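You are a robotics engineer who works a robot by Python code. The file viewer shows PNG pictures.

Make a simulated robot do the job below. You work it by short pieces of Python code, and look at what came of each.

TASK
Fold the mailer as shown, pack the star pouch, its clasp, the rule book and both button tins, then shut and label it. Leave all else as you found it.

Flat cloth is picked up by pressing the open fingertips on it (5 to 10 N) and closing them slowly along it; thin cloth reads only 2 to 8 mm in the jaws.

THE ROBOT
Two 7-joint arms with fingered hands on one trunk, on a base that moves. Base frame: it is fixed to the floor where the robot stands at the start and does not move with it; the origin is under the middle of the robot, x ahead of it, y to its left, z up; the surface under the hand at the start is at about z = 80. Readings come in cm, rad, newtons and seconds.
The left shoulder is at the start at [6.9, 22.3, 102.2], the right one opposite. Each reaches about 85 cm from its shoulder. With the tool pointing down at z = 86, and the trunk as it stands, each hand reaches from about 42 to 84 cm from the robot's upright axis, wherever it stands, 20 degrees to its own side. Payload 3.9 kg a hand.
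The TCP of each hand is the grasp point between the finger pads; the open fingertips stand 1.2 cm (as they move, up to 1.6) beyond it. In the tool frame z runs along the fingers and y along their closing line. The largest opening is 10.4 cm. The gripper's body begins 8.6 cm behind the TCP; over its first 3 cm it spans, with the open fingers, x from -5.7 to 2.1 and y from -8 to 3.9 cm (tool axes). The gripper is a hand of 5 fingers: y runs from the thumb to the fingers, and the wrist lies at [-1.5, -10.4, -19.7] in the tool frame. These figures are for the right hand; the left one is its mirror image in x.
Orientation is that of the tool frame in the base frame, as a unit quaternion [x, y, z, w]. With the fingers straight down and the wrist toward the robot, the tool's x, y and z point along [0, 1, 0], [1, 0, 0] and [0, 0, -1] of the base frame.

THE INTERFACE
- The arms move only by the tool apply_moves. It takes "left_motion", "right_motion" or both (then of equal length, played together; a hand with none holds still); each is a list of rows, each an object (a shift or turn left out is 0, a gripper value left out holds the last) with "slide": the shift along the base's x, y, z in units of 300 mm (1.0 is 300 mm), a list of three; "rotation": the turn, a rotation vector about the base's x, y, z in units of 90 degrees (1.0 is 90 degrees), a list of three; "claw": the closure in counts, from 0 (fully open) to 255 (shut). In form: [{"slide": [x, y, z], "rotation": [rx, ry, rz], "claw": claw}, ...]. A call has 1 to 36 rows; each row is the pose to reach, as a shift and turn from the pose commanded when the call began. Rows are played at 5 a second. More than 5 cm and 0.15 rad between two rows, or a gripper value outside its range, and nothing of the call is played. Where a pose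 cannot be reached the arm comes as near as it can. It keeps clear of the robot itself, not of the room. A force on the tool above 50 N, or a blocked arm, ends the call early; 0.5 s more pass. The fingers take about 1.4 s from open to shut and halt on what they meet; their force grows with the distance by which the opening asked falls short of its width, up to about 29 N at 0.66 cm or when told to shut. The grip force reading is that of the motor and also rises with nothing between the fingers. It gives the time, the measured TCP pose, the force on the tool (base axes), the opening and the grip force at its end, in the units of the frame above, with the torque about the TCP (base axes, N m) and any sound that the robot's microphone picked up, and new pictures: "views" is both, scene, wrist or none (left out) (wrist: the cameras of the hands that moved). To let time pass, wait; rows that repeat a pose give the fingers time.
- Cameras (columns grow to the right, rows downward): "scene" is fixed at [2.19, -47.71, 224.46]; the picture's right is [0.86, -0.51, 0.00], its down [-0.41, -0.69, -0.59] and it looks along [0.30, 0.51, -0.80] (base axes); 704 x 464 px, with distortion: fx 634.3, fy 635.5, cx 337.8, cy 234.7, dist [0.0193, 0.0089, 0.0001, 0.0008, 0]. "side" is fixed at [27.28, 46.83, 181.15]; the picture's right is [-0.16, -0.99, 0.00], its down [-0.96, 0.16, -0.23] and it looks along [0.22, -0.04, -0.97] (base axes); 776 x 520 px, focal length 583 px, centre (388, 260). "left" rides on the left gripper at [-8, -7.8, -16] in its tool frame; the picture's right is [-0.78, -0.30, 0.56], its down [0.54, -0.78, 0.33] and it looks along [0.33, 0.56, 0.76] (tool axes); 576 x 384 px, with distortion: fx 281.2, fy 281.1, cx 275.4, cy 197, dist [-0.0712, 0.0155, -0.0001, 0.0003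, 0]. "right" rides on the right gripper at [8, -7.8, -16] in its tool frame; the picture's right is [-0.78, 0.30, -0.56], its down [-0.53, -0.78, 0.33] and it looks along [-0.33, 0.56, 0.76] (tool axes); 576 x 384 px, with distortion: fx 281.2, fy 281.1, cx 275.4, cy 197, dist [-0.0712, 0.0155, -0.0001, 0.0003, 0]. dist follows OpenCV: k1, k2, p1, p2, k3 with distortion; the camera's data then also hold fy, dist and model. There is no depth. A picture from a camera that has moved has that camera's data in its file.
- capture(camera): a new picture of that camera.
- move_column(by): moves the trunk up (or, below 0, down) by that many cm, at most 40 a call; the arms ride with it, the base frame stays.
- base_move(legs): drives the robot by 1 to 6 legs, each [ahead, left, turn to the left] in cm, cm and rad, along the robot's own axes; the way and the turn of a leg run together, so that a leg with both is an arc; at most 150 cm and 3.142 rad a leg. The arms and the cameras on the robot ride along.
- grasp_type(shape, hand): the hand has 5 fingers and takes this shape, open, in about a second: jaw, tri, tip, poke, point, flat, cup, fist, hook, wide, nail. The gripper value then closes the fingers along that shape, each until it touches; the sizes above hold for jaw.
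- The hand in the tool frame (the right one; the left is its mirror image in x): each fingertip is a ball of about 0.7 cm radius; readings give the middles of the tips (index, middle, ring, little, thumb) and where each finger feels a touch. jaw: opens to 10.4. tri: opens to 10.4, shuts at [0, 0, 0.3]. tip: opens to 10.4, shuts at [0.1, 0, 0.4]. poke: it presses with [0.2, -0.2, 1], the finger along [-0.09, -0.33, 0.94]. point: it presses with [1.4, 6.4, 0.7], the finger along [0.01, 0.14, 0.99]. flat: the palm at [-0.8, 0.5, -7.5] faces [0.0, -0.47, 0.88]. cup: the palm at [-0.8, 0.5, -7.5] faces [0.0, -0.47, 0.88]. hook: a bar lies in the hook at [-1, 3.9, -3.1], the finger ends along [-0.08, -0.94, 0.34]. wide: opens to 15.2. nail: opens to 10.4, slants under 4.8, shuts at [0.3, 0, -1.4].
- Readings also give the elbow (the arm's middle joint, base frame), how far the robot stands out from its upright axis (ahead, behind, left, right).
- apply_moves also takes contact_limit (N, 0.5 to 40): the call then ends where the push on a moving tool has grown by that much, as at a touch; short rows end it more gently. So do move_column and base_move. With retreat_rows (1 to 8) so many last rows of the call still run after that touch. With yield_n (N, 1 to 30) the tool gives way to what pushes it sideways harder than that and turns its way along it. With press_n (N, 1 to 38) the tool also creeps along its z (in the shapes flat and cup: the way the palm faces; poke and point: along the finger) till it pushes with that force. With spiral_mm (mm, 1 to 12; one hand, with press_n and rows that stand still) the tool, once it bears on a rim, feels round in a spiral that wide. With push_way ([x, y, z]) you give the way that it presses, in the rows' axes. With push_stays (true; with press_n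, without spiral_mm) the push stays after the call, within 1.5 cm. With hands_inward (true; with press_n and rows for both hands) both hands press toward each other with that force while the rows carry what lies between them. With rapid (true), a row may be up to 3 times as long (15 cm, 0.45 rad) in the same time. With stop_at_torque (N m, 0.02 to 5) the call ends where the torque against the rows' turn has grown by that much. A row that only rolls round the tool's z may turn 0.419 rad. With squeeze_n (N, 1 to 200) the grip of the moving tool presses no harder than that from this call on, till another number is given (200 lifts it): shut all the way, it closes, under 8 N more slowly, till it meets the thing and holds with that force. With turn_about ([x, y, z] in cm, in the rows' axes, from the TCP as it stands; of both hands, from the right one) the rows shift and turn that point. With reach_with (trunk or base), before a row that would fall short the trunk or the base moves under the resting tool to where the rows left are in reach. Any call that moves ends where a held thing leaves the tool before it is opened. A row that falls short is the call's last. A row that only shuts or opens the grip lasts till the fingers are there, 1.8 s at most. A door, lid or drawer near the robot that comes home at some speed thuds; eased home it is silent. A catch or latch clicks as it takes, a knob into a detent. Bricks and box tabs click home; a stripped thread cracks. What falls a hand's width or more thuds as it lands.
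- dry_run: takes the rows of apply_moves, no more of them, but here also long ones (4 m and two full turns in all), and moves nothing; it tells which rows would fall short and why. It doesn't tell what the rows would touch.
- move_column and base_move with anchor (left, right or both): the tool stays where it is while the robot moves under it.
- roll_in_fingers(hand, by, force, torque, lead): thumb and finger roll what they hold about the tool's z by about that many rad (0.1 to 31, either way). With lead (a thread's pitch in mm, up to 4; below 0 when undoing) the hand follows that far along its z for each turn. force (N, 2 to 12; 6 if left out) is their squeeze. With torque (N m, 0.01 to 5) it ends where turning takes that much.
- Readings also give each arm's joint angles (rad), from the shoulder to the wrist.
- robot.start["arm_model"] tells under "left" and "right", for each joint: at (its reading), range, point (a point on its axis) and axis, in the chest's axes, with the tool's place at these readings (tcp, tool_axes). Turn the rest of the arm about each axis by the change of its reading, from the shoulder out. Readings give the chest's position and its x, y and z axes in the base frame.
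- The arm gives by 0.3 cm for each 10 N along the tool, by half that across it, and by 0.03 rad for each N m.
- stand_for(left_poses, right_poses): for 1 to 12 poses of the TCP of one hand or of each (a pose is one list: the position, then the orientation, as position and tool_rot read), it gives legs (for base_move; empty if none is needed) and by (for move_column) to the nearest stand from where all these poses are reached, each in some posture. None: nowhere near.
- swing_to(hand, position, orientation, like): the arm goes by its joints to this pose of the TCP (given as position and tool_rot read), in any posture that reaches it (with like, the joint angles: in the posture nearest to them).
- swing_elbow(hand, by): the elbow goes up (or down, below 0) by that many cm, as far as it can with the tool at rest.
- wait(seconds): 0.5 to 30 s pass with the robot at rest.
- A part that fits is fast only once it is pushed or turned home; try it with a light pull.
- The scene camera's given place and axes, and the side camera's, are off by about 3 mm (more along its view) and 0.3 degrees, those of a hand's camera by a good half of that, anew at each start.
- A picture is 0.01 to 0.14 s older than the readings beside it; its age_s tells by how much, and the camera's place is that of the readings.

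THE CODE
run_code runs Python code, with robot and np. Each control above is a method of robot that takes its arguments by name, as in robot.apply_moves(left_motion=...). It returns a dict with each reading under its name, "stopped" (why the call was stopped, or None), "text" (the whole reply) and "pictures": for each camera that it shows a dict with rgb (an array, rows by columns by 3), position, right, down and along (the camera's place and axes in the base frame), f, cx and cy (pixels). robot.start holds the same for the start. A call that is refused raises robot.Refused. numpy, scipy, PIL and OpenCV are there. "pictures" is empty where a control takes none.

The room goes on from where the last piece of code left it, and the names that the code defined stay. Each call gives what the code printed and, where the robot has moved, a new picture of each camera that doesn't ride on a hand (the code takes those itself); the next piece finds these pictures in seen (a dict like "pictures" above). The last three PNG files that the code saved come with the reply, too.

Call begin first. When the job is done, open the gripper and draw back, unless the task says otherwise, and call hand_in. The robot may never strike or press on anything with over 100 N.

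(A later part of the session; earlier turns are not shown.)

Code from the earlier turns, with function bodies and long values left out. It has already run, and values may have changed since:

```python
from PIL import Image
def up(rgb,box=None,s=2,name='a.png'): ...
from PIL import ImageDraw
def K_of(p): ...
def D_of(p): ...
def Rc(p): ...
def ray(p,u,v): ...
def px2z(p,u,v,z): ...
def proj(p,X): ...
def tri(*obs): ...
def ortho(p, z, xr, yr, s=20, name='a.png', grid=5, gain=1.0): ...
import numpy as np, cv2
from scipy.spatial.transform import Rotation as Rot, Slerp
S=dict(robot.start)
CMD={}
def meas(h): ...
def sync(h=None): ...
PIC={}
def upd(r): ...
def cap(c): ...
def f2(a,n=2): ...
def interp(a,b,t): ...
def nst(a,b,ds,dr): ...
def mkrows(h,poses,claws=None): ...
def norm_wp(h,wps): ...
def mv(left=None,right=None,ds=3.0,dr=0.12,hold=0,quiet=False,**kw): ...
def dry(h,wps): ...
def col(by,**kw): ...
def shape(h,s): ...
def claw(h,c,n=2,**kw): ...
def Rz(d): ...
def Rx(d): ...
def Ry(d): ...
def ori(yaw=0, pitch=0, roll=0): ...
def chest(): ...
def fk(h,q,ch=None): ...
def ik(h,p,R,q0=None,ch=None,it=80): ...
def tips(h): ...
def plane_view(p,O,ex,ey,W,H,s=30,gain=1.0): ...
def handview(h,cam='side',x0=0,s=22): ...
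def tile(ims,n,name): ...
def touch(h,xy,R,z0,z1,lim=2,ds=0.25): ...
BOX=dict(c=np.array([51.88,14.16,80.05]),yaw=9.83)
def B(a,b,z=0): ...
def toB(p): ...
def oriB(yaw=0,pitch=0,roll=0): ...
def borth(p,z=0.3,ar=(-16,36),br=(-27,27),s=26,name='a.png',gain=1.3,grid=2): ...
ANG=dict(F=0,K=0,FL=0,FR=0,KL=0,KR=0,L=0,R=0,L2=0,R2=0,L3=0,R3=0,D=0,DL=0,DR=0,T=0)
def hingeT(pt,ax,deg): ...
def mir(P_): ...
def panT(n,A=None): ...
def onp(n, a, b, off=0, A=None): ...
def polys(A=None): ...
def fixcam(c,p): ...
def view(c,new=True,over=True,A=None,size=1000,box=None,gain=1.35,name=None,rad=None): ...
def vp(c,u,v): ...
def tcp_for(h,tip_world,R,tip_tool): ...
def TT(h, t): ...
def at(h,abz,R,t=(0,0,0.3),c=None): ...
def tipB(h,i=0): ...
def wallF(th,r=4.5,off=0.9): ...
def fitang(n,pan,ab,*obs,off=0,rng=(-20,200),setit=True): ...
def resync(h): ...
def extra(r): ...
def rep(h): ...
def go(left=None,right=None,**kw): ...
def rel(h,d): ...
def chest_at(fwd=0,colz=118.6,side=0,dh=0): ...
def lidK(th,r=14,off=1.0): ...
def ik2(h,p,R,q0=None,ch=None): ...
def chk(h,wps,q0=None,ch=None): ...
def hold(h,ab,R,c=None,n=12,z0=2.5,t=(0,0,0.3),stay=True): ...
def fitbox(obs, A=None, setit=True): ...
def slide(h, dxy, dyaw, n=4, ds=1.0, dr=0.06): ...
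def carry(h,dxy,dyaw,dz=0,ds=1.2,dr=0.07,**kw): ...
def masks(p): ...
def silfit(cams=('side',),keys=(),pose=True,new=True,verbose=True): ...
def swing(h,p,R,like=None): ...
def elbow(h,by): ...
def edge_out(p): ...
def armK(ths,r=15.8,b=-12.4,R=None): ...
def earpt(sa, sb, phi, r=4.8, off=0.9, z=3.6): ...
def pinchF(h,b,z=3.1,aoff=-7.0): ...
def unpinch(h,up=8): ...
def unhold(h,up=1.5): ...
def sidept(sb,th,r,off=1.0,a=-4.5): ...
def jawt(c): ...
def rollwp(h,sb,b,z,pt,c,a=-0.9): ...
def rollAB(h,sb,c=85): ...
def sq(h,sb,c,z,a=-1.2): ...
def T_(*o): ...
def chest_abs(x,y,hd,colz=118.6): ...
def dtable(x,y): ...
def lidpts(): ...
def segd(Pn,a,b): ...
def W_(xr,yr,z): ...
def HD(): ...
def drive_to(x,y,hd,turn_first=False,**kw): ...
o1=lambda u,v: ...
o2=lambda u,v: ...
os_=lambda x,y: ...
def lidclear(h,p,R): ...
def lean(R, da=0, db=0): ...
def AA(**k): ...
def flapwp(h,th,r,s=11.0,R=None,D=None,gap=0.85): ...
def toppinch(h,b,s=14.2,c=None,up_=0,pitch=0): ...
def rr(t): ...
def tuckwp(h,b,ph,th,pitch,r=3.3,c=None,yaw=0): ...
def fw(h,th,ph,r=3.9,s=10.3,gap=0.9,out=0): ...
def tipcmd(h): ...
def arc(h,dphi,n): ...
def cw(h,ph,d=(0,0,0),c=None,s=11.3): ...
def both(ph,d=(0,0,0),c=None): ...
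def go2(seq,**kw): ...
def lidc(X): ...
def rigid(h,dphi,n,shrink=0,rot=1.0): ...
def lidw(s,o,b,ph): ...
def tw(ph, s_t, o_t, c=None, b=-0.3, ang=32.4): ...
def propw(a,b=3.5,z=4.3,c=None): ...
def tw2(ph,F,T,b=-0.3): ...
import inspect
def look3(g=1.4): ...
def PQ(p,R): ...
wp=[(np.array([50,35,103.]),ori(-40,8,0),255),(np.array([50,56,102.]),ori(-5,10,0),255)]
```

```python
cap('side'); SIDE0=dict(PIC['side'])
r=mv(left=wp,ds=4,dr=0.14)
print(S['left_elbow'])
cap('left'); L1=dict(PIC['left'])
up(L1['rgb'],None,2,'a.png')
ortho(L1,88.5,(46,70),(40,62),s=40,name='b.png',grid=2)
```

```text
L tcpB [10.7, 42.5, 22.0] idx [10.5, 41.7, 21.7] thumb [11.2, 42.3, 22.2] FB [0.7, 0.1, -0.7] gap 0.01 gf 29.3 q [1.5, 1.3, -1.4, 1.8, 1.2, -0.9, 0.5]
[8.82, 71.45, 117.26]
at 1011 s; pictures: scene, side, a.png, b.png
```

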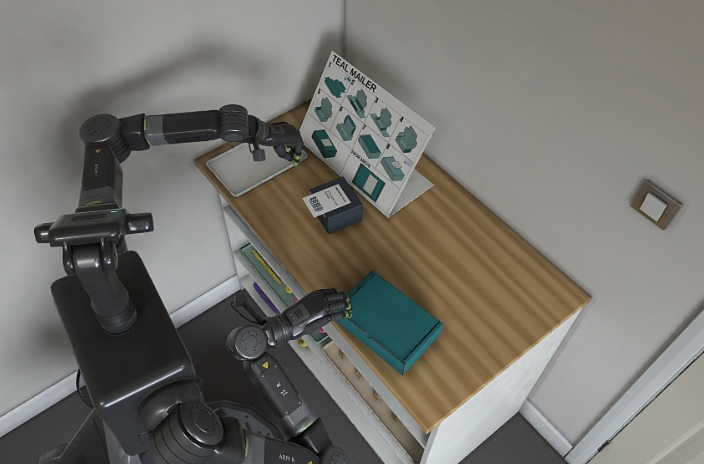

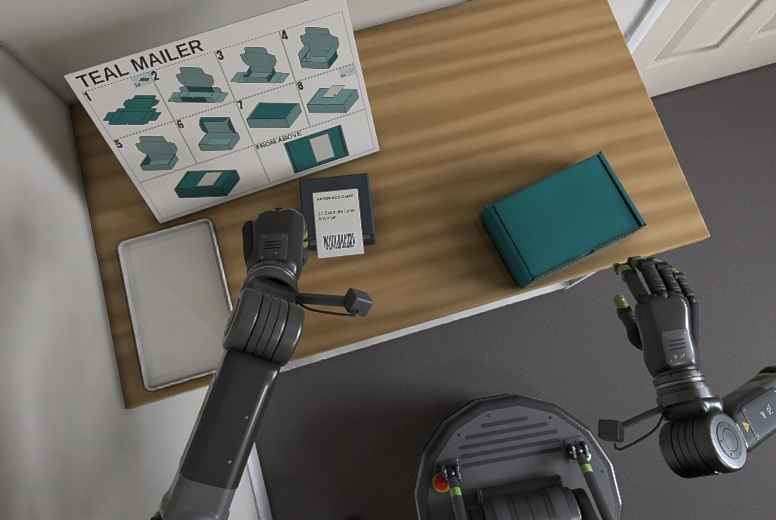

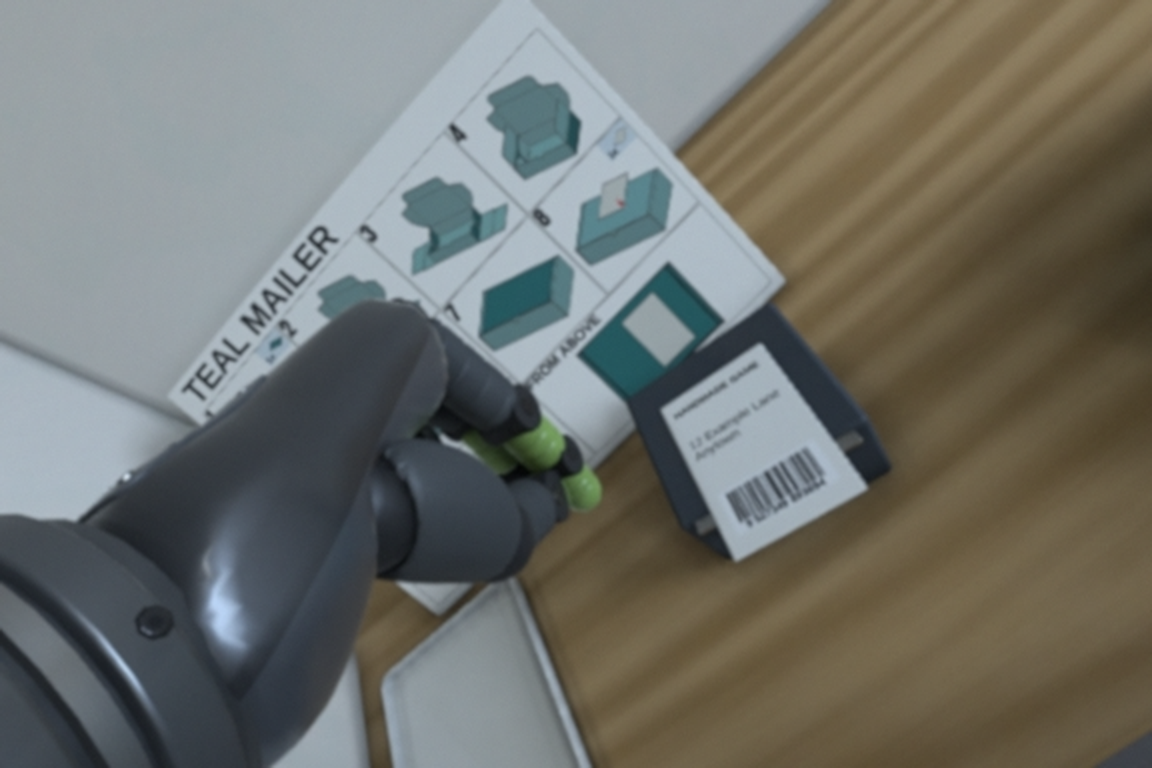

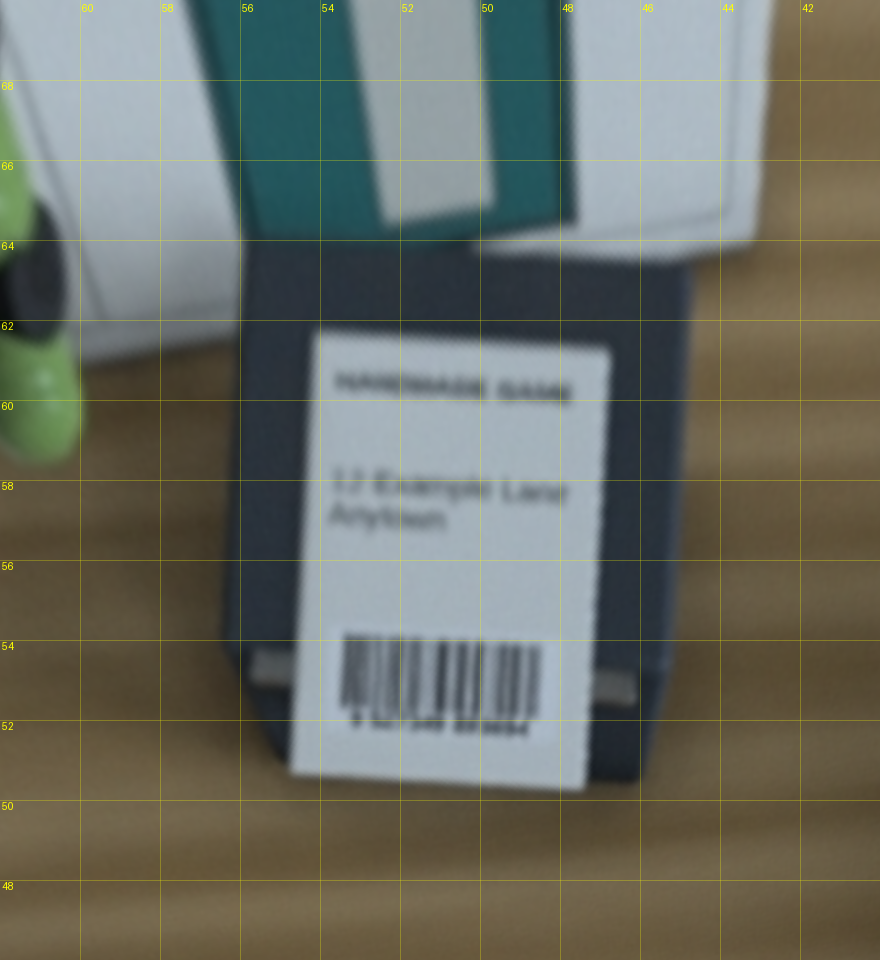

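```python
from scipy.ndimage import map_coordinates
from scipy.optimize import least_squares
def edgepts(p,X0,X1,inner,w=3.0,n=24):
    # subpixel bright->dark edge near the projected segment; inner = a 3D point within the label
    g=p['rgb'].astype(float)[:,:,2]
    ts=np.linspace(0.1,0.9,n); uv=proj(p,[X0+(X1-X0)*t for t in ts]); ci=proj(p,[inner])[0]
    d=uv[-1]-uv[0]; d/=np.linalg.norm(d); nn=np.array([-d[1],d[0]])
    if nn@(uv[n//2]-ci)<0: nn=-nn
    out=[]; ss=np.arange(-w-1.5,w+1.51,0.1)
    for q in uv:
        pr=np.mean([map_coordinates(g,[(q+d*k)[1]+ss*nn[1],(q+d*k)[0]+ss*nn[0]],order=1) for k in(-.5,0,.5)],0)
        gr=-(pr[10:]-pr[:-10]); sc=ss[5:-5]
        m=np.abs(sc)<=w; i=np.argmax(np.where(m,gr,-1e9))
        if gr[i]<8: continue
        k=np.abs(sc-sc[i])<1.3; wt=np.clip(gr[k],0,None)**2
        out.append(q+nn*(sc[k]@wt/wt.sum()))
    return np.array(out)
def labc(v):
    x,y,z,yaw,pit,rol,Ln,Wd=v
    R=Rot.from_euler('ZYX',[yaw,pit,rol],degrees=True)
    return np.array([x,y,z])+R.apply([[-Ln/2,Wd/2,0],[-Ln/2,-Wd/2,0],[Ln/2,-Wd/2,0],[Ln/2,Wd/2,0]])
def labfit(pics,v0,free=range(8),w=3.0,its=3,edges=None):
    v=np.array(v0,float); free=list(free)
    for it in range(its):
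        C=labc(v); ob=[]
        for j,p in enumerate(pics):
            for e in range(4):
                if edges and e not in edges[j]: continue
                pts=edgepts(p,C[e],C[(e+1)%4],C.mean(0),w if it==0 else 2.0)
                for q in pts: ob.append((e,)+tuple(ray(p,*q)))
        def res(u):
            vv=v.copy(); vv[free]=u; C=labc(vv); o=[]
            for e,O,d in ob:
                t=C[(e+1)%4]-C[e]; n=np.cross(t,d); n/=np.linalg.norm(n); o.append((C[e]-O)@n)
            return np.array(o)
        s=least_squares(res,v[free],loss='soft_l1',f_scale=0.05); v[free]=s.x
    print('lab',np.round(v,2).tolist(),'rms',round(float(np.sqrt(np.mean(s.fun**2))),3),len(ob))
    return v
v0=[56.0,50.75,88.5,-3,0,0,11,7.4]
v1=labfit([L1],v0,free=[0,1,3,6,7]); v2=labfit([SIDE0],v0,free=[0,1,3,6,7],w=4)
v3=labfit([L1,SIDE0],v1,w=4)
wp=[(np.array([44,54,98.]),ori(-3,45,0),150),(np.array([42,51,92.]),ori(-3,65,0),150)]
dry('left',wp)
```

```text
lab [55.97, 50.76, 88.5, -3.23, 0.0, 0.0, 11.06, 7.4] rms 0.006 96
lab [56.23, 50.6, 88.5, -3.02, 0.0, 0.0, 11.33, 7.57] rms 0.07 80
lab [56.45, 50.75, 87.8, -3.27, 1.76, 0.52, 11.55, 7.53] rms 0.085 178
every row is in reach
left fingertips at the last pose, as now bent (base frame): [[42.1, 50.3, 92.0], [42.4, 51.9, 92.1], [42.3, 53.7, 92.3], [41.2, 55.3, 93.1], [42.0, 51.0, 92.6]]
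at 1011 s; pictures: scene, side
```

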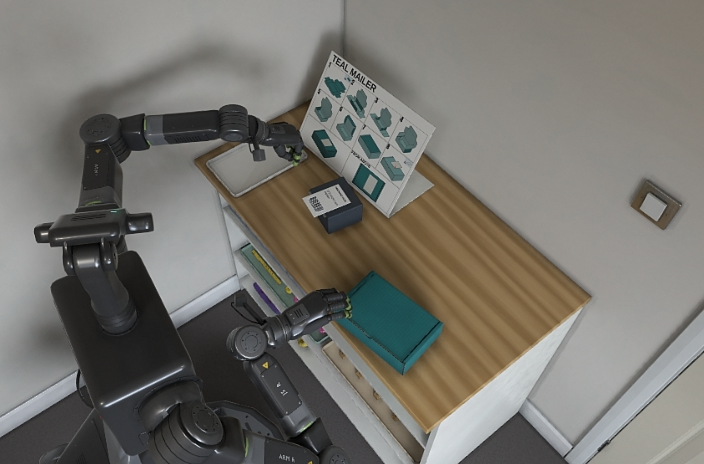

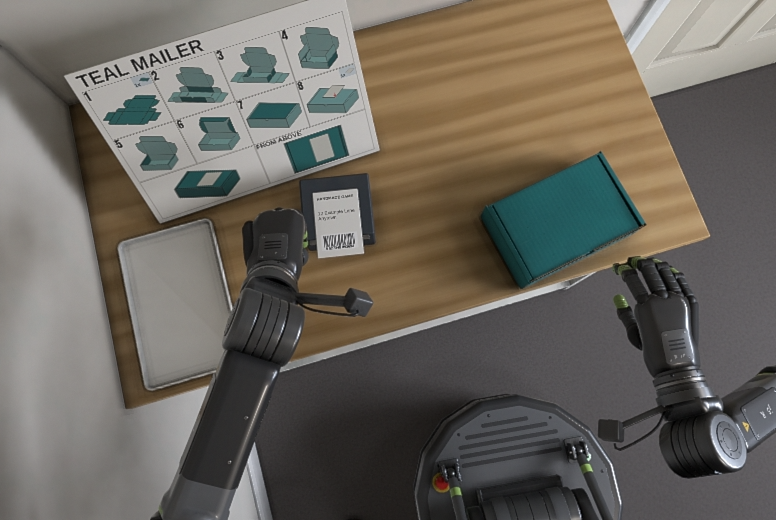

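```python
r=mv(left=[(np.array([55,55,100.]),ori(-12,0,0),255)],ds=4,dr=0.14)
cap('left'); L2=dict(PIC['left'])
up(L2['rgb'],None,2,'a.png')
v4=labfit([L2],v1,free=[0,1,3,6,7],w=4)
v5=labfit([L1,L2],v1,w=4)
```

```text
L tcpB [15.1, 40.1, 20.0] idx [14.8, 39.3, 19.6] thumb [15.6, 39.8, 20.1] FB [-0.0, -0.1, 0.1] gap 0.01 gf 28.8 q [1.6, 1.0, -1.4, 1.4, 1.4, -1.0, 0.2]
lab [56.13, 50.74, 88.5, -3.12, 0.0, 0.0, 11.02, 7.37] rms 0.007 96
lab [56.4, 50.8, 87.78, -3.21, -0.66, 0.08, 11.26, 7.57] rms 0.011 192
at 1012 s; pictures: scene, side, a.png
```

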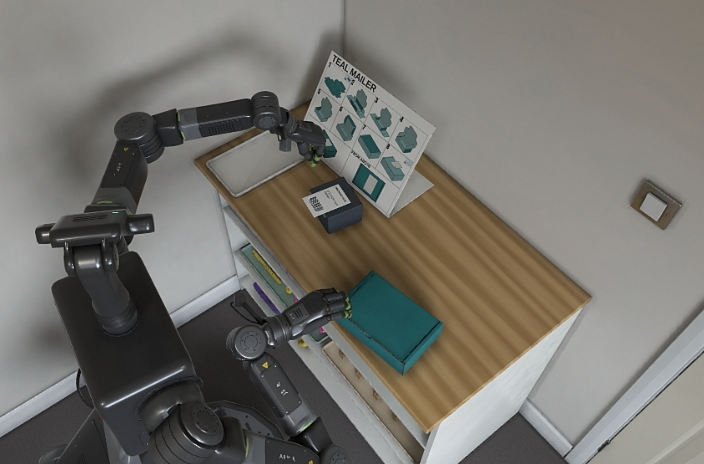

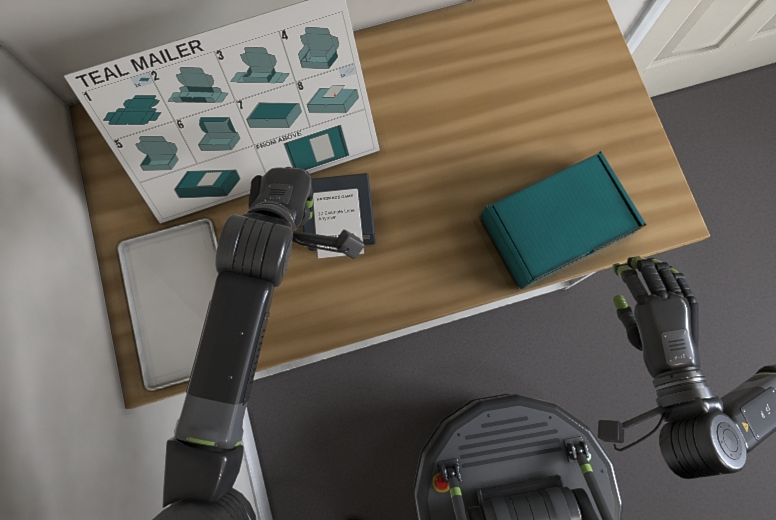

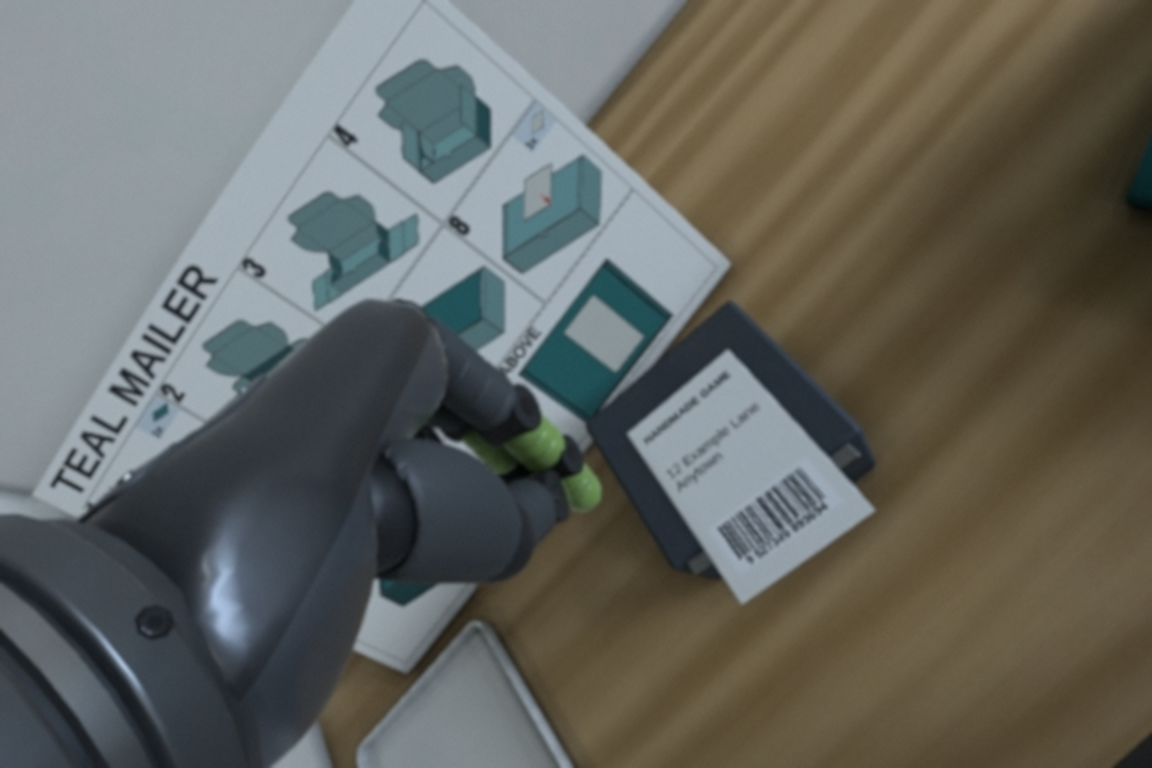

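```python
def rectify(p,cs,name,Wc=22.6,Hc=14.9,s=40,m=3):
    # cs: pixel corners TL,TR,BR,BL of box drawing
    K=K_of(p); Dd=np.array(D_of(p),float)
    un=cv2.undistortPoints(np.array(cs,np.float64).reshape(-1,1,2),K,Dd).reshape(-1,2)
    dst=np.array([[m,m],[m+Wc,m],[m+Wc,m+Hc],[m,m+Hc]])*s
    Hm=cv2.getPerspectiveTransform(dst.astype(np.float32),un.astype(np.float32))
    U,V=np.meshgrid(np.arange(int((Wc+2*m)*s)),np.arange(int((Hc+2*m)*s)))
    q=np.stack([U,V,np.ones_like(U)],-1)@Hm.T; q=q/q[...,2:]
    uv,_=cv2.projectPoints(q.reshape(-1,3).astype(np.float64),np.zeros(3),np.zeros(3),K,Dd)
    uv=uv.reshape(U.shape+(2,)).astype(np.float32)
    im=cv2.remap(p['rgb'],uv[...,0],uv[...,1],cv2.INTER_CUBIC)
    Image.fromarray(np.clip(im*1.3,0,255).astype(np.uint8)).save(name); return im
im=rectify(L2,np.array([[520,373],[608,259],[671,316],[590,420]])/2-0.25,'a.png')
g=im[:,:,0].astype(float)
row=g[300:500].mean(0); colp=g[:,600:720].mean(1)
def cross(pr):
    th=(np.percentile(pr,10)+np.percentile(pr,85))/2
    return [round(i/40-3,2) for i in range(len(pr)-1) if (pr[i]-th)*(pr[i+1]-th)<0]
print(cross(row),cross(colp))
up(L2['rgb'],(230,35,330,145),9,'b.png')
```

```text
[-0.48, 9.15, 16.95, 22.62] [-0.27, 1.53, 13.07, 15.07, 17.62]
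at 1012 s; pictures: a.png, b.png
```

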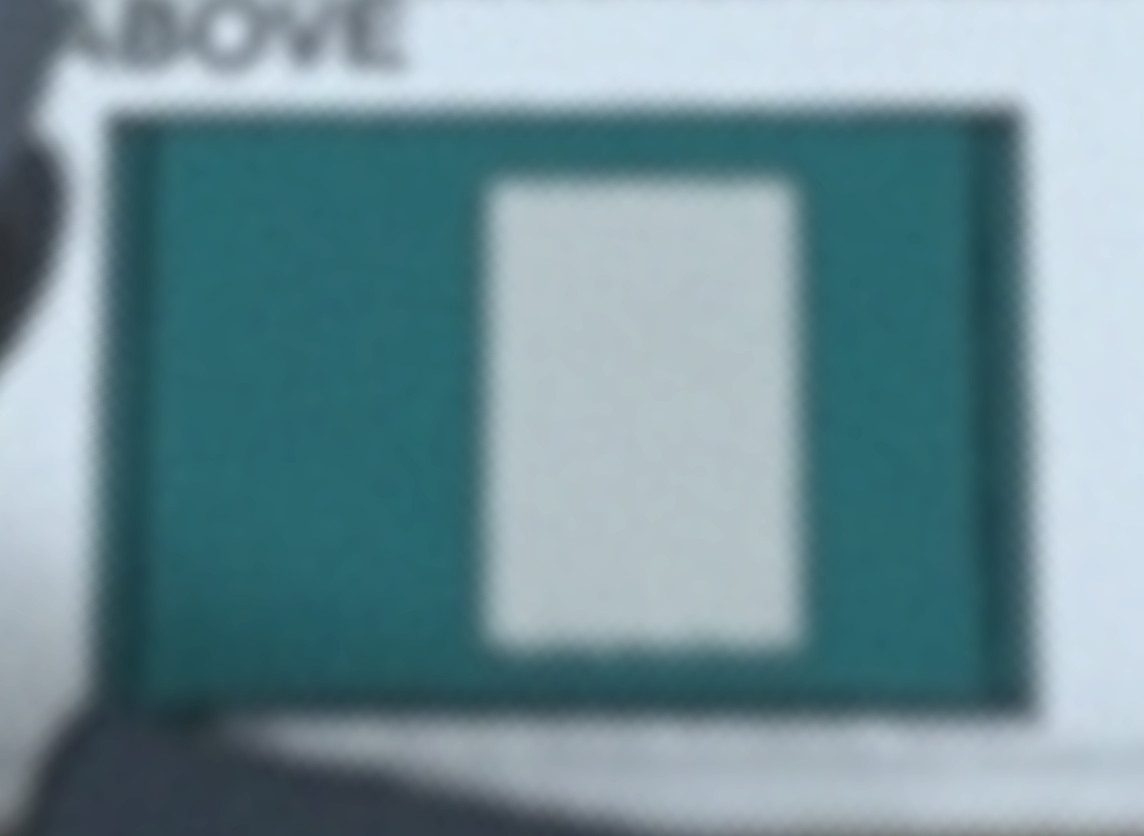

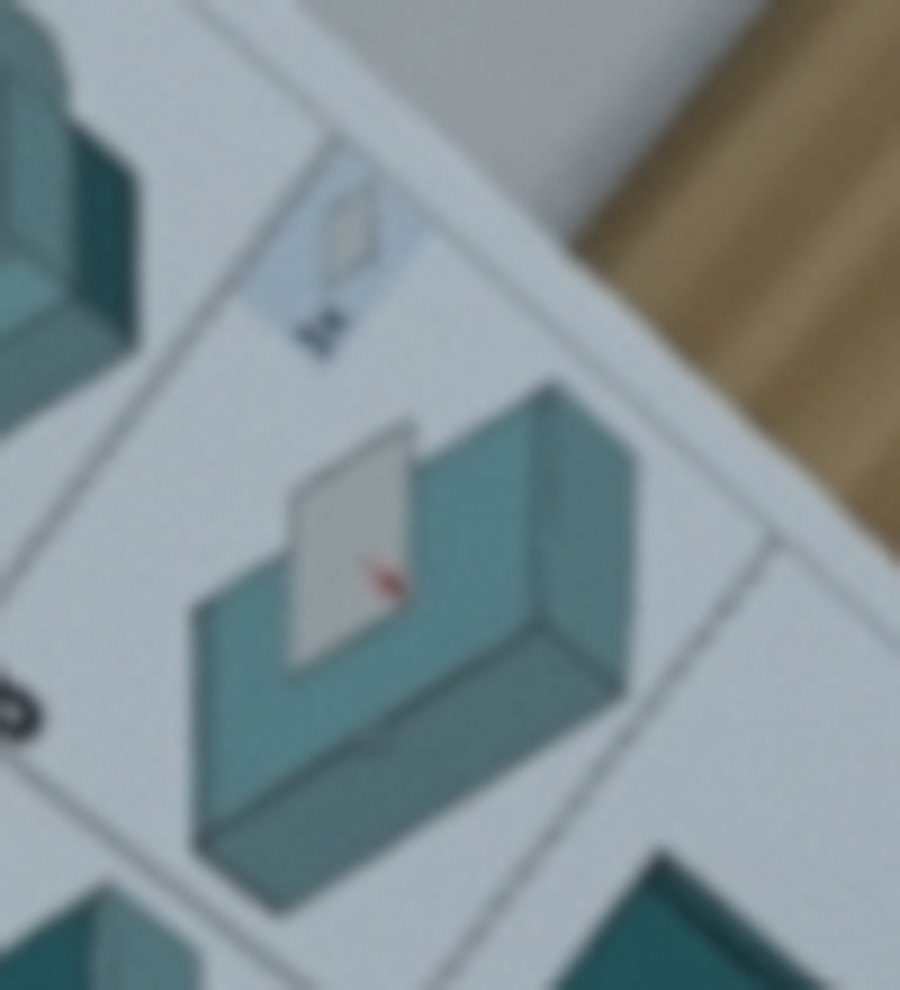

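```python
r=mv(left=[(np.array([46,53,102.]),ori(-5,25,0),255),(np.array([42,52,104.]),ori(-3,50,0),255)],ds=4,dr=0.14)
shape('left','tri')
col(-10)
print(S['left_position'],S['right_position'],S['left_fingertips'],S['left_elbow'],S['chest position'])
RG=ori(-3.2,79,0)
wp=[(np.array([42,51.5,92.]),ori(-3.2,68,0),185),(np.array([44,51.4,88.5]),RG,185),(np.array([51.6,51.05,87.8]),RG,185)]
dry('left',wp)
chk('left',wp)
```

```text
L tcpB [1.9, 40.7, 23.9] idx [1.9, 39.9, 23.7] thumb [2.1, 40.7, 24.4] FB [0.4, -1.1, 0.3] gap 0.01 gf 28.9 q [1.2, 1.6, -1.5, 2.4, -0.5, -0.7, 1.9]
[41.83, 51.99, 94.08] [37.19, 12.47, 90.17] [[-0.8, 5.86, 0.36], [0.84, 5.9, 0.43], [2.57, -0.77, -5.47], [3.54, -0.85, -6.07], [0.03, -6.03, 0.13]] [-0.95, 73.02, 110.64] [-3.12, 18.16, 107.79]
every row is in reach
left fingertips at the last pose, as now bent (base frame): [[53.0, 50.2, 93.4], [53.2, 51.9, 93.5], [46.3, 53.9, 88.1], [45.7, 55.0, 88.1], [50.6, 51.1, 81.8]]
l [1.8, 40.4, 12.0] err 0.0 0.0 q [0.8, 1.6, -1.4, 2.3, -1.2, -1.1, 2.4] elb [2.0, 73.0, 106.0] wr [-19.0, 49.0, 10.0]
l [3.7, 39.7, 8.5] err 0.0 0.0 q [0.7, 1.3, -1.4, 2.0, -1.5, -1.3, 2.5] elb [6.0, 72.0, 100.0] wr [-16.0, 48.0, 2.0]
l [10.9, 37.1, 7.7] err 0.0 0.0 q [0.8, 1.2, -1.3, 1.8, -1.4, -1.1, 2.5] elb [10.0, 70.0, 96.0] wr [-9.0, 46.0, 1.0]
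at 1017 s; pictures: scene, side
```

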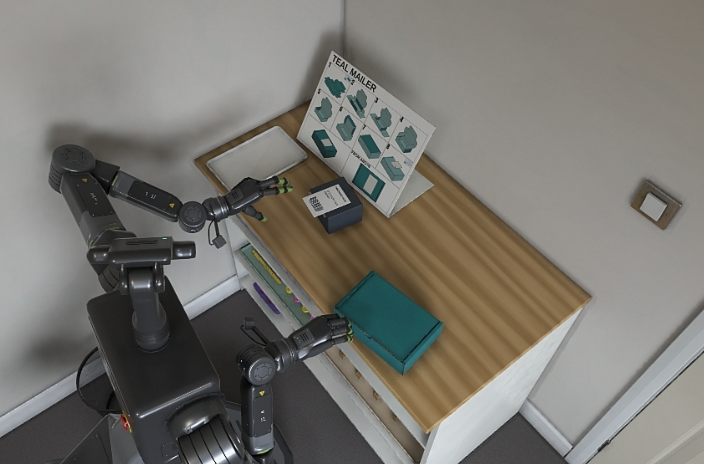

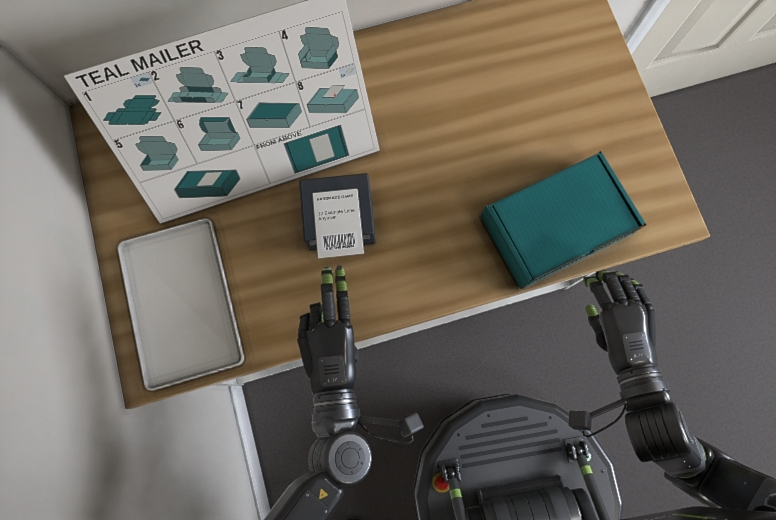

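```python
sync()
mv(left=[(CMD['left'][0],CMD['left'][1],185)],hold=2,quiet=True)
r=mv(left=[wp[0],(np.array([43.5,51.4,90.0]),ori(-3.2,76,0),185)],ds=2,dr=0.1,contact_limit=6)
print(S['left_position'],S['left_fingertips'],S['left_finger_gap'],S['left_elbow'])
cap('left'); L3=dict(PIC['left']); up(L3['rgb'],None,2,'a.png')
print(L3['position'])
```

```text
L tcpB [3.3, 40.0, 9.8] idx [3.8, 38.9, 11.8] thumb [3.1, 40.0, 7.6] FB [-0.2, -0.1, -0.1] gap 2.69 gf 0.0 q [0.7, 1.4, -1.3, 2.1, -1.4, -1.2, 2.4]
[43.57, 51.55, 89.85] [[-0.86, 2.12, 0.33], [0.99, 2.1, 0.39], [2.57, -0.77, -5.47], [3.55, -0.76, -6.12], [-0.03, -2.19, 0.32]] 2.69 [4.72, 72.51, 101.33]
[25.83 44.38 86.21]
at 1022 s; pictures: scene, side, a.png
```

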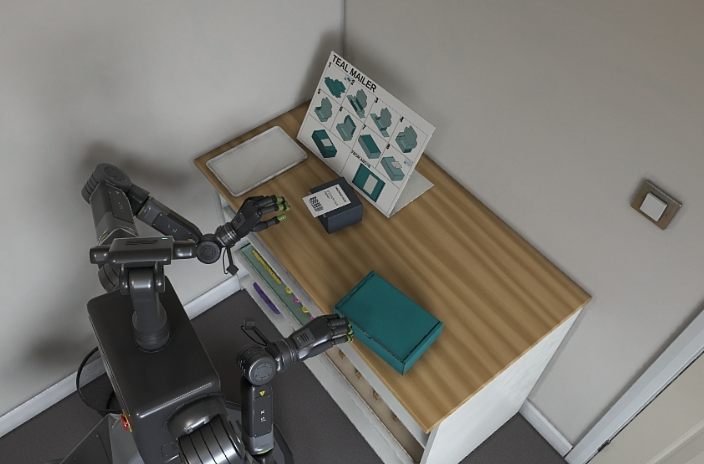

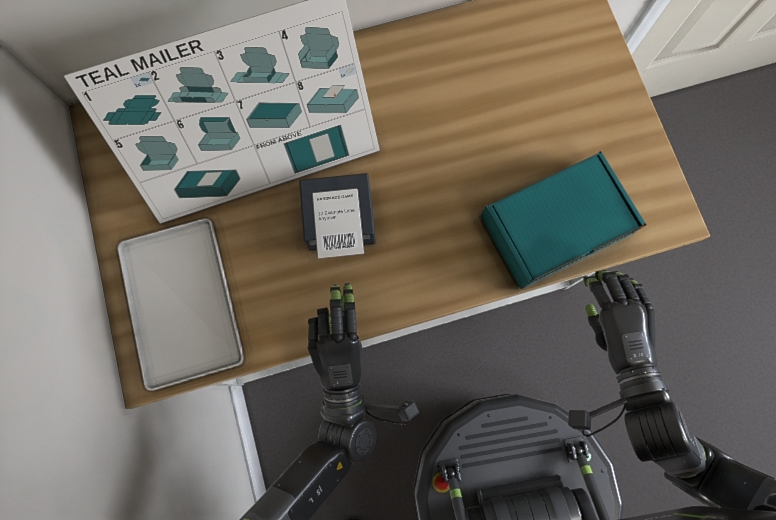

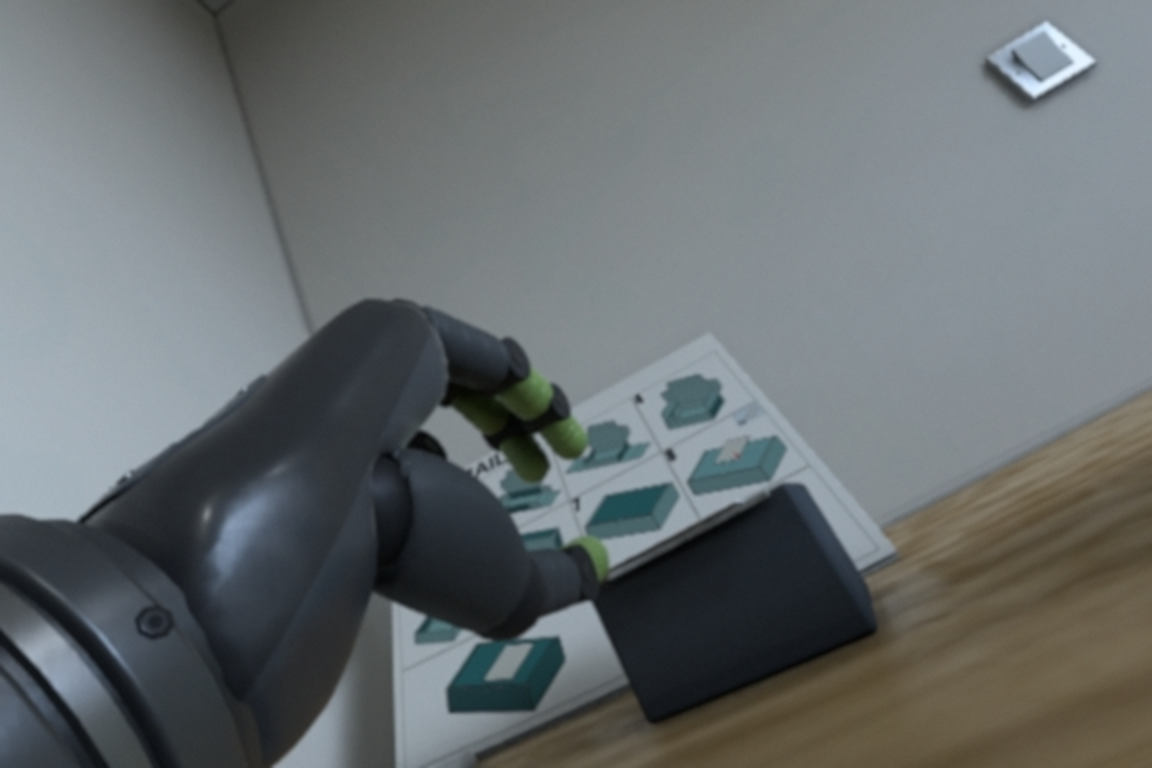

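```python
def ovl(p,segs,box,s,name,gain=1.5):
    im=Image.fromarray(np.clip(p['rgb']*gain,0,255).astype(np.uint8)).crop(box); im=im.resize((im.width*s,im.height*s),Image.BICUBIC)
    d=ImageDraw.Draw(im)
    for P0,P1,cl in segs:
        uv=(proj(p,[P0+(P1-P0)*t for t in np.linspace(0,1,8)])+0.5-np.array(box[:2]))*s
        d.line([tuple(x) for x in uv],fill=cl)
    im.save(name)
def labsegs(v,cl=(255,0,0)):
    C=labc(v); return [(C[i],C[(i+1)%4],cl) for i in range(4)]
ovl(L3,labsegs(v5),(280,220,420,320),8,'a.png')
ovl(L3,[],(280,220,420,320),8,'b.png')
ortho(L2,87.6,(48,66),(43,59),s=55,name='c.png',grid=1,gain=1.5)
print(labc(v5))
```

```text
[[50.98899219 54.8927895  87.72392106]
 [50.5649122  47.32998827 87.71301736]
 [61.80606732 46.69945829 87.8436087 ]
 [62.23014731 54.26225952 87.8545124 ]]
at 1022 s; pictures: a.png, b.png, c.png
```

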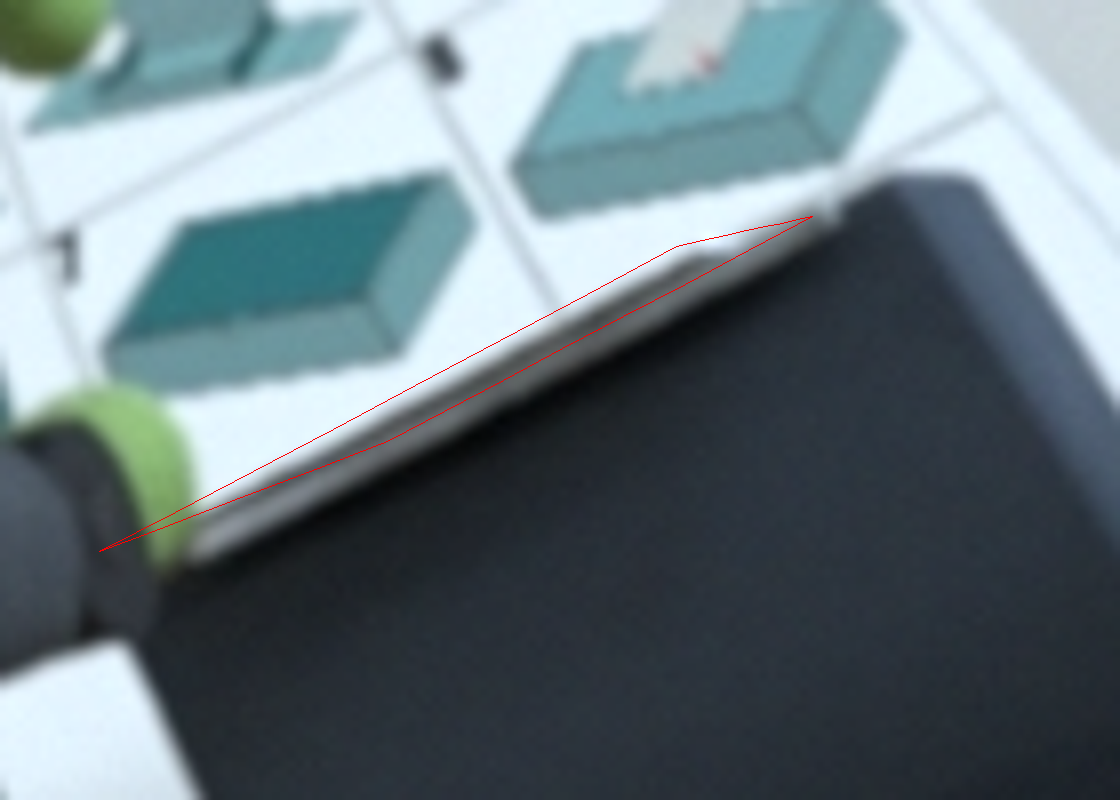

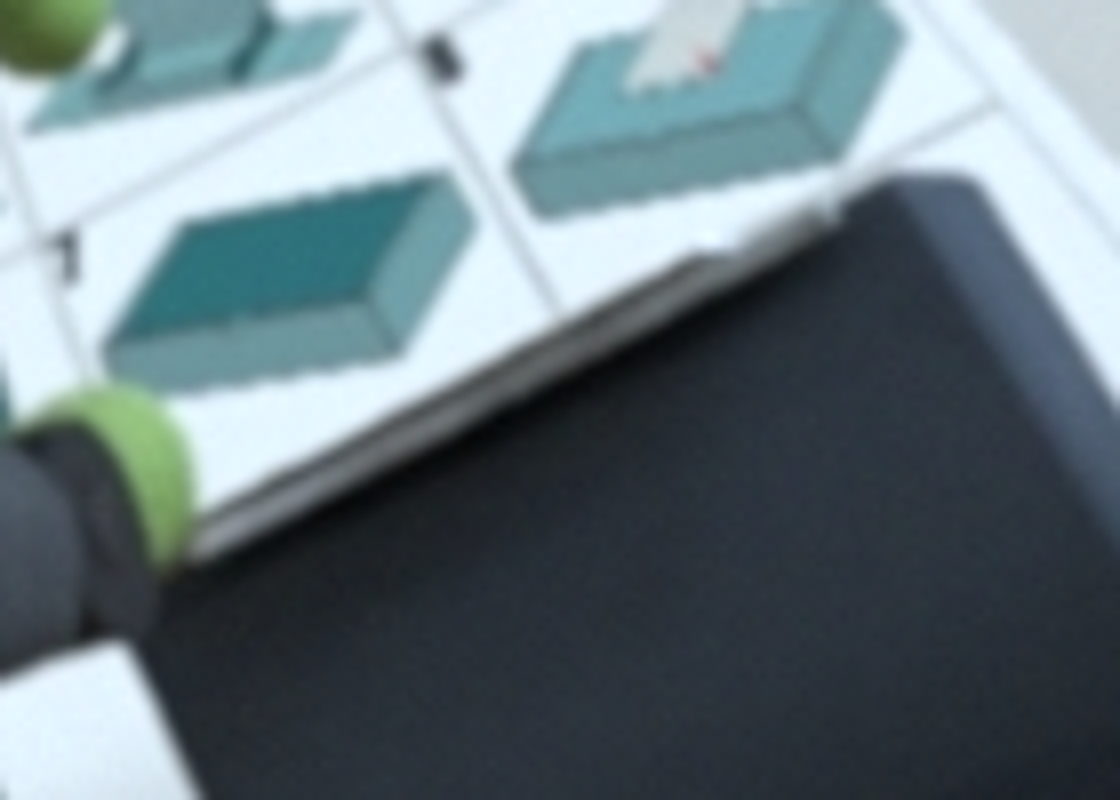

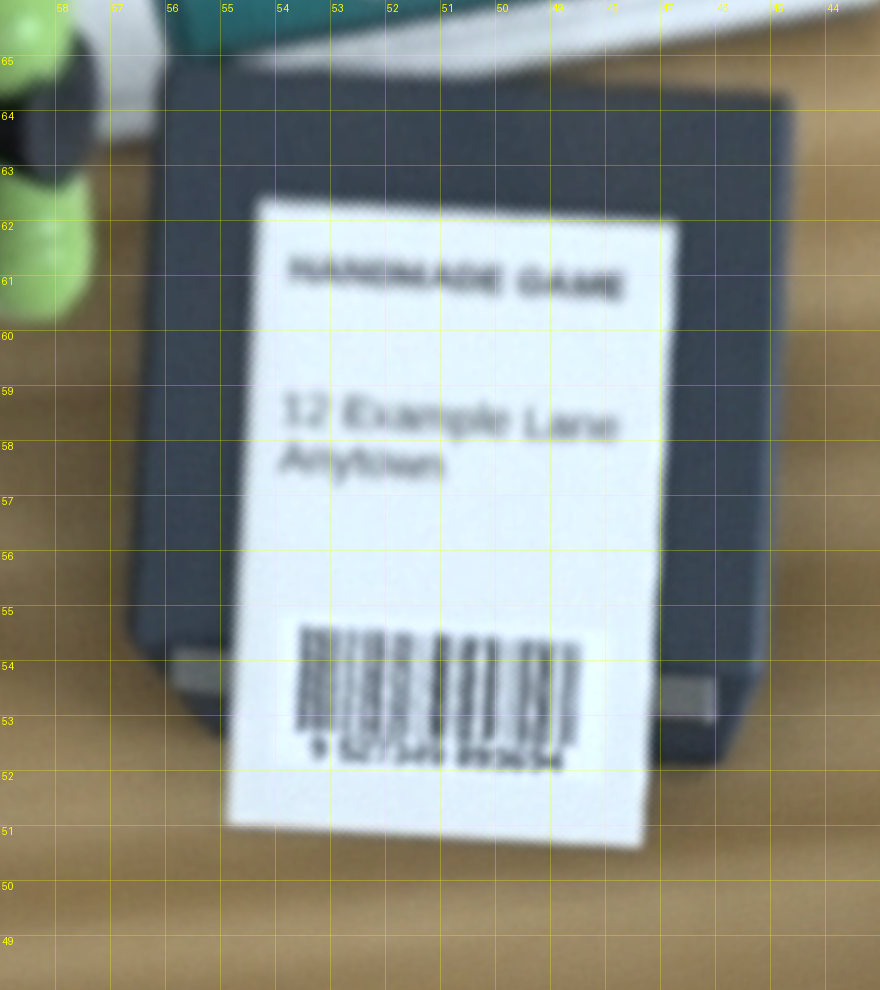

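```python
r=mv(left=[(np.array([47,51.3,87.7]),RG,185),(np.array([51.7,51.05,87.65]),RG,185)],ds=0.8,dr=0.05,contact_limit=3)
print(r['stopped'],S['left_position'],S['left_elbow']); print(tips('left'))
cap('left'); L4=dict(PIC['left']); up(np.clip(L4['rgb']*1.5,0,255).astype(np.uint8),(200,150,440,330),4,'a.png')
cap('side'); up(PIC['side']['rgb'],(280,160,440,400),4,'b.png')
```

```text
L tcpB [11.0, 37.2, 7.6] idx [11.4, 36.1, 9.6] thumb [10.9, 37.2, 5.4] FB [-0.5, 0.6, 0.0] gap 2.69 gf 0.1 q [0.8, 1.2, -1.3, 1.8, -1.4, -1.1, 2.5]
None [51.69, 51.14, 87.63] [9.68, 69.93, 95.9]
[[52.36605737 50.23719138 89.64761816]
 [52.53252088 52.08051624 89.61690406]
 [46.33859837 54.03771896 87.92056052]
 [45.76271713 55.05424514 88.05485617]
 [51.58379801 51.11682254 85.41921192]]
at 1026 s; pictures: scene, side, a.png, b.png
```

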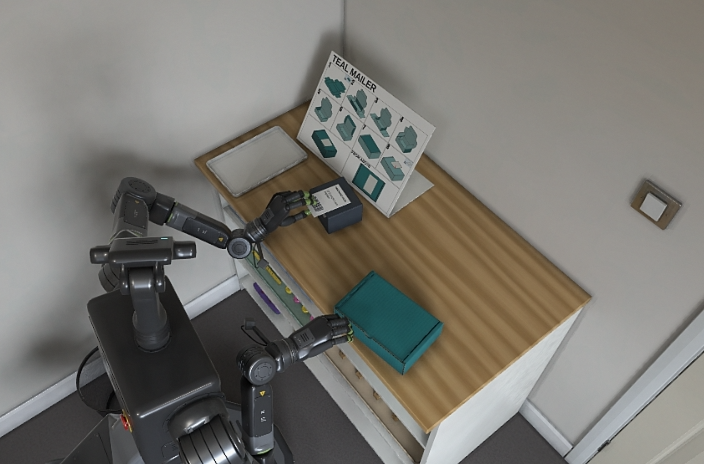

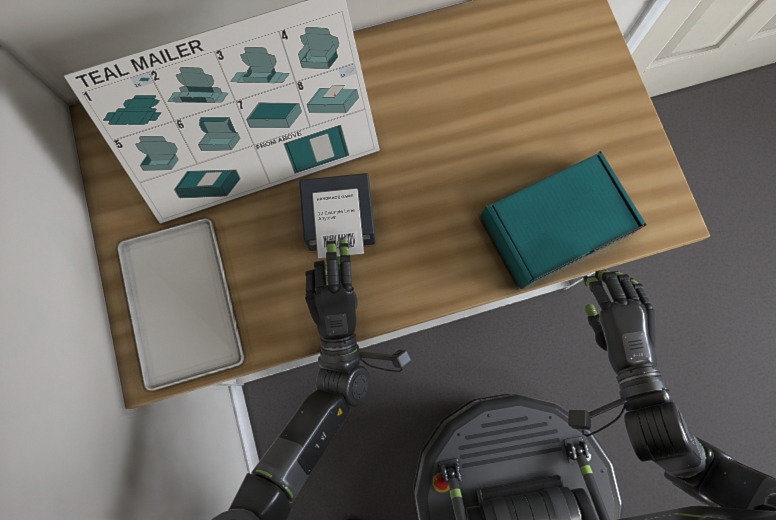

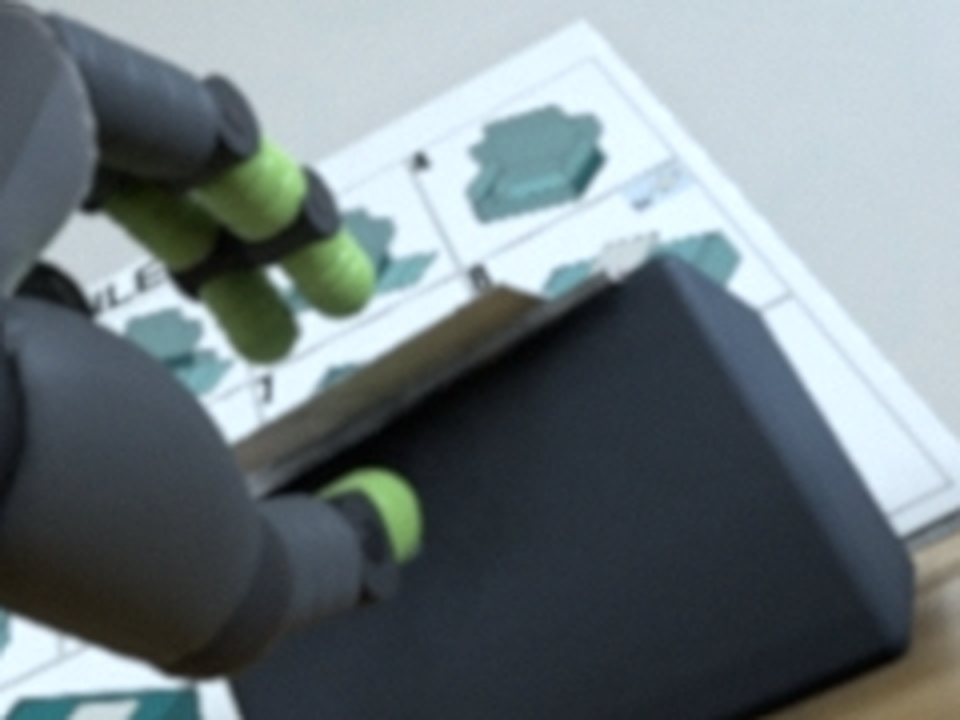

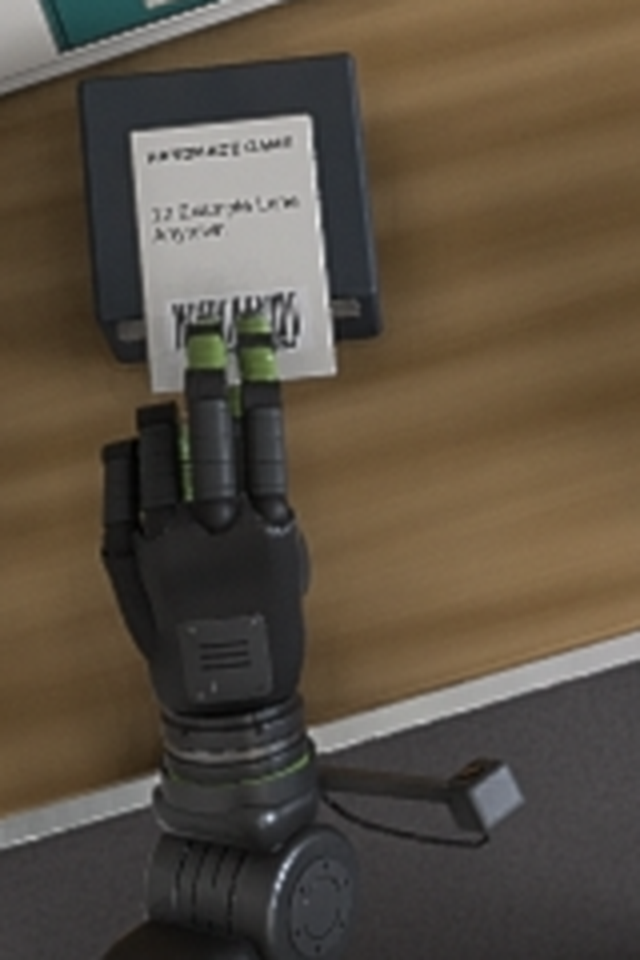

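```python
p0,R0=CMD['left']
rows=[{'slide':[0,0,0],'rotation':[0,0,0],'claw':c} for c in (200,215,228,240,255,255,255,255)]
r=upd(robot.apply_moves(left_motion=rows,squeeze_n=7))
for k in ('stopped','left_finger_gap','left_gripper_force','left_fingertips','left_touch','left_contact_force','heard'): print(k,r.get(k))
cap('left'); up(np.clip(PIC['left']['rgb']*1.5,0,255).astype(np.uint8),(200,150,440,330),4,'a.png')
cap('side'); up(PIC['side']['rgb'],(280,160,440,400),4,'b.png')
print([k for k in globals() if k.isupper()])
```

```text
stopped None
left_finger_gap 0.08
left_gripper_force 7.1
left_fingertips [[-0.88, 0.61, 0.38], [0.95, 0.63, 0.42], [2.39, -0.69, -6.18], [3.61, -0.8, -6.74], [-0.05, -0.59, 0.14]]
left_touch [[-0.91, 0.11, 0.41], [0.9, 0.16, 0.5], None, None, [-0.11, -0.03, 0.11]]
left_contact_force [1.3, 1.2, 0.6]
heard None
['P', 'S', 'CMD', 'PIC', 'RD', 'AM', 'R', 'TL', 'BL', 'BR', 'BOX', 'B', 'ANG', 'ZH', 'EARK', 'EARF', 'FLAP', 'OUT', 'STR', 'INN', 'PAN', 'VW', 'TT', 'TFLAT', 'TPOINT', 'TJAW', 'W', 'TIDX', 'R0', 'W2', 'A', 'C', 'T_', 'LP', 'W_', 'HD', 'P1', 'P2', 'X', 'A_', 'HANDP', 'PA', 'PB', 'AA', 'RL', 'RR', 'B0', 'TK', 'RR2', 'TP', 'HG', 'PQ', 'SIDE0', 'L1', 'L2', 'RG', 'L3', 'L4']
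at 1030 s; pictures: scene, side, a.png, b.png
```

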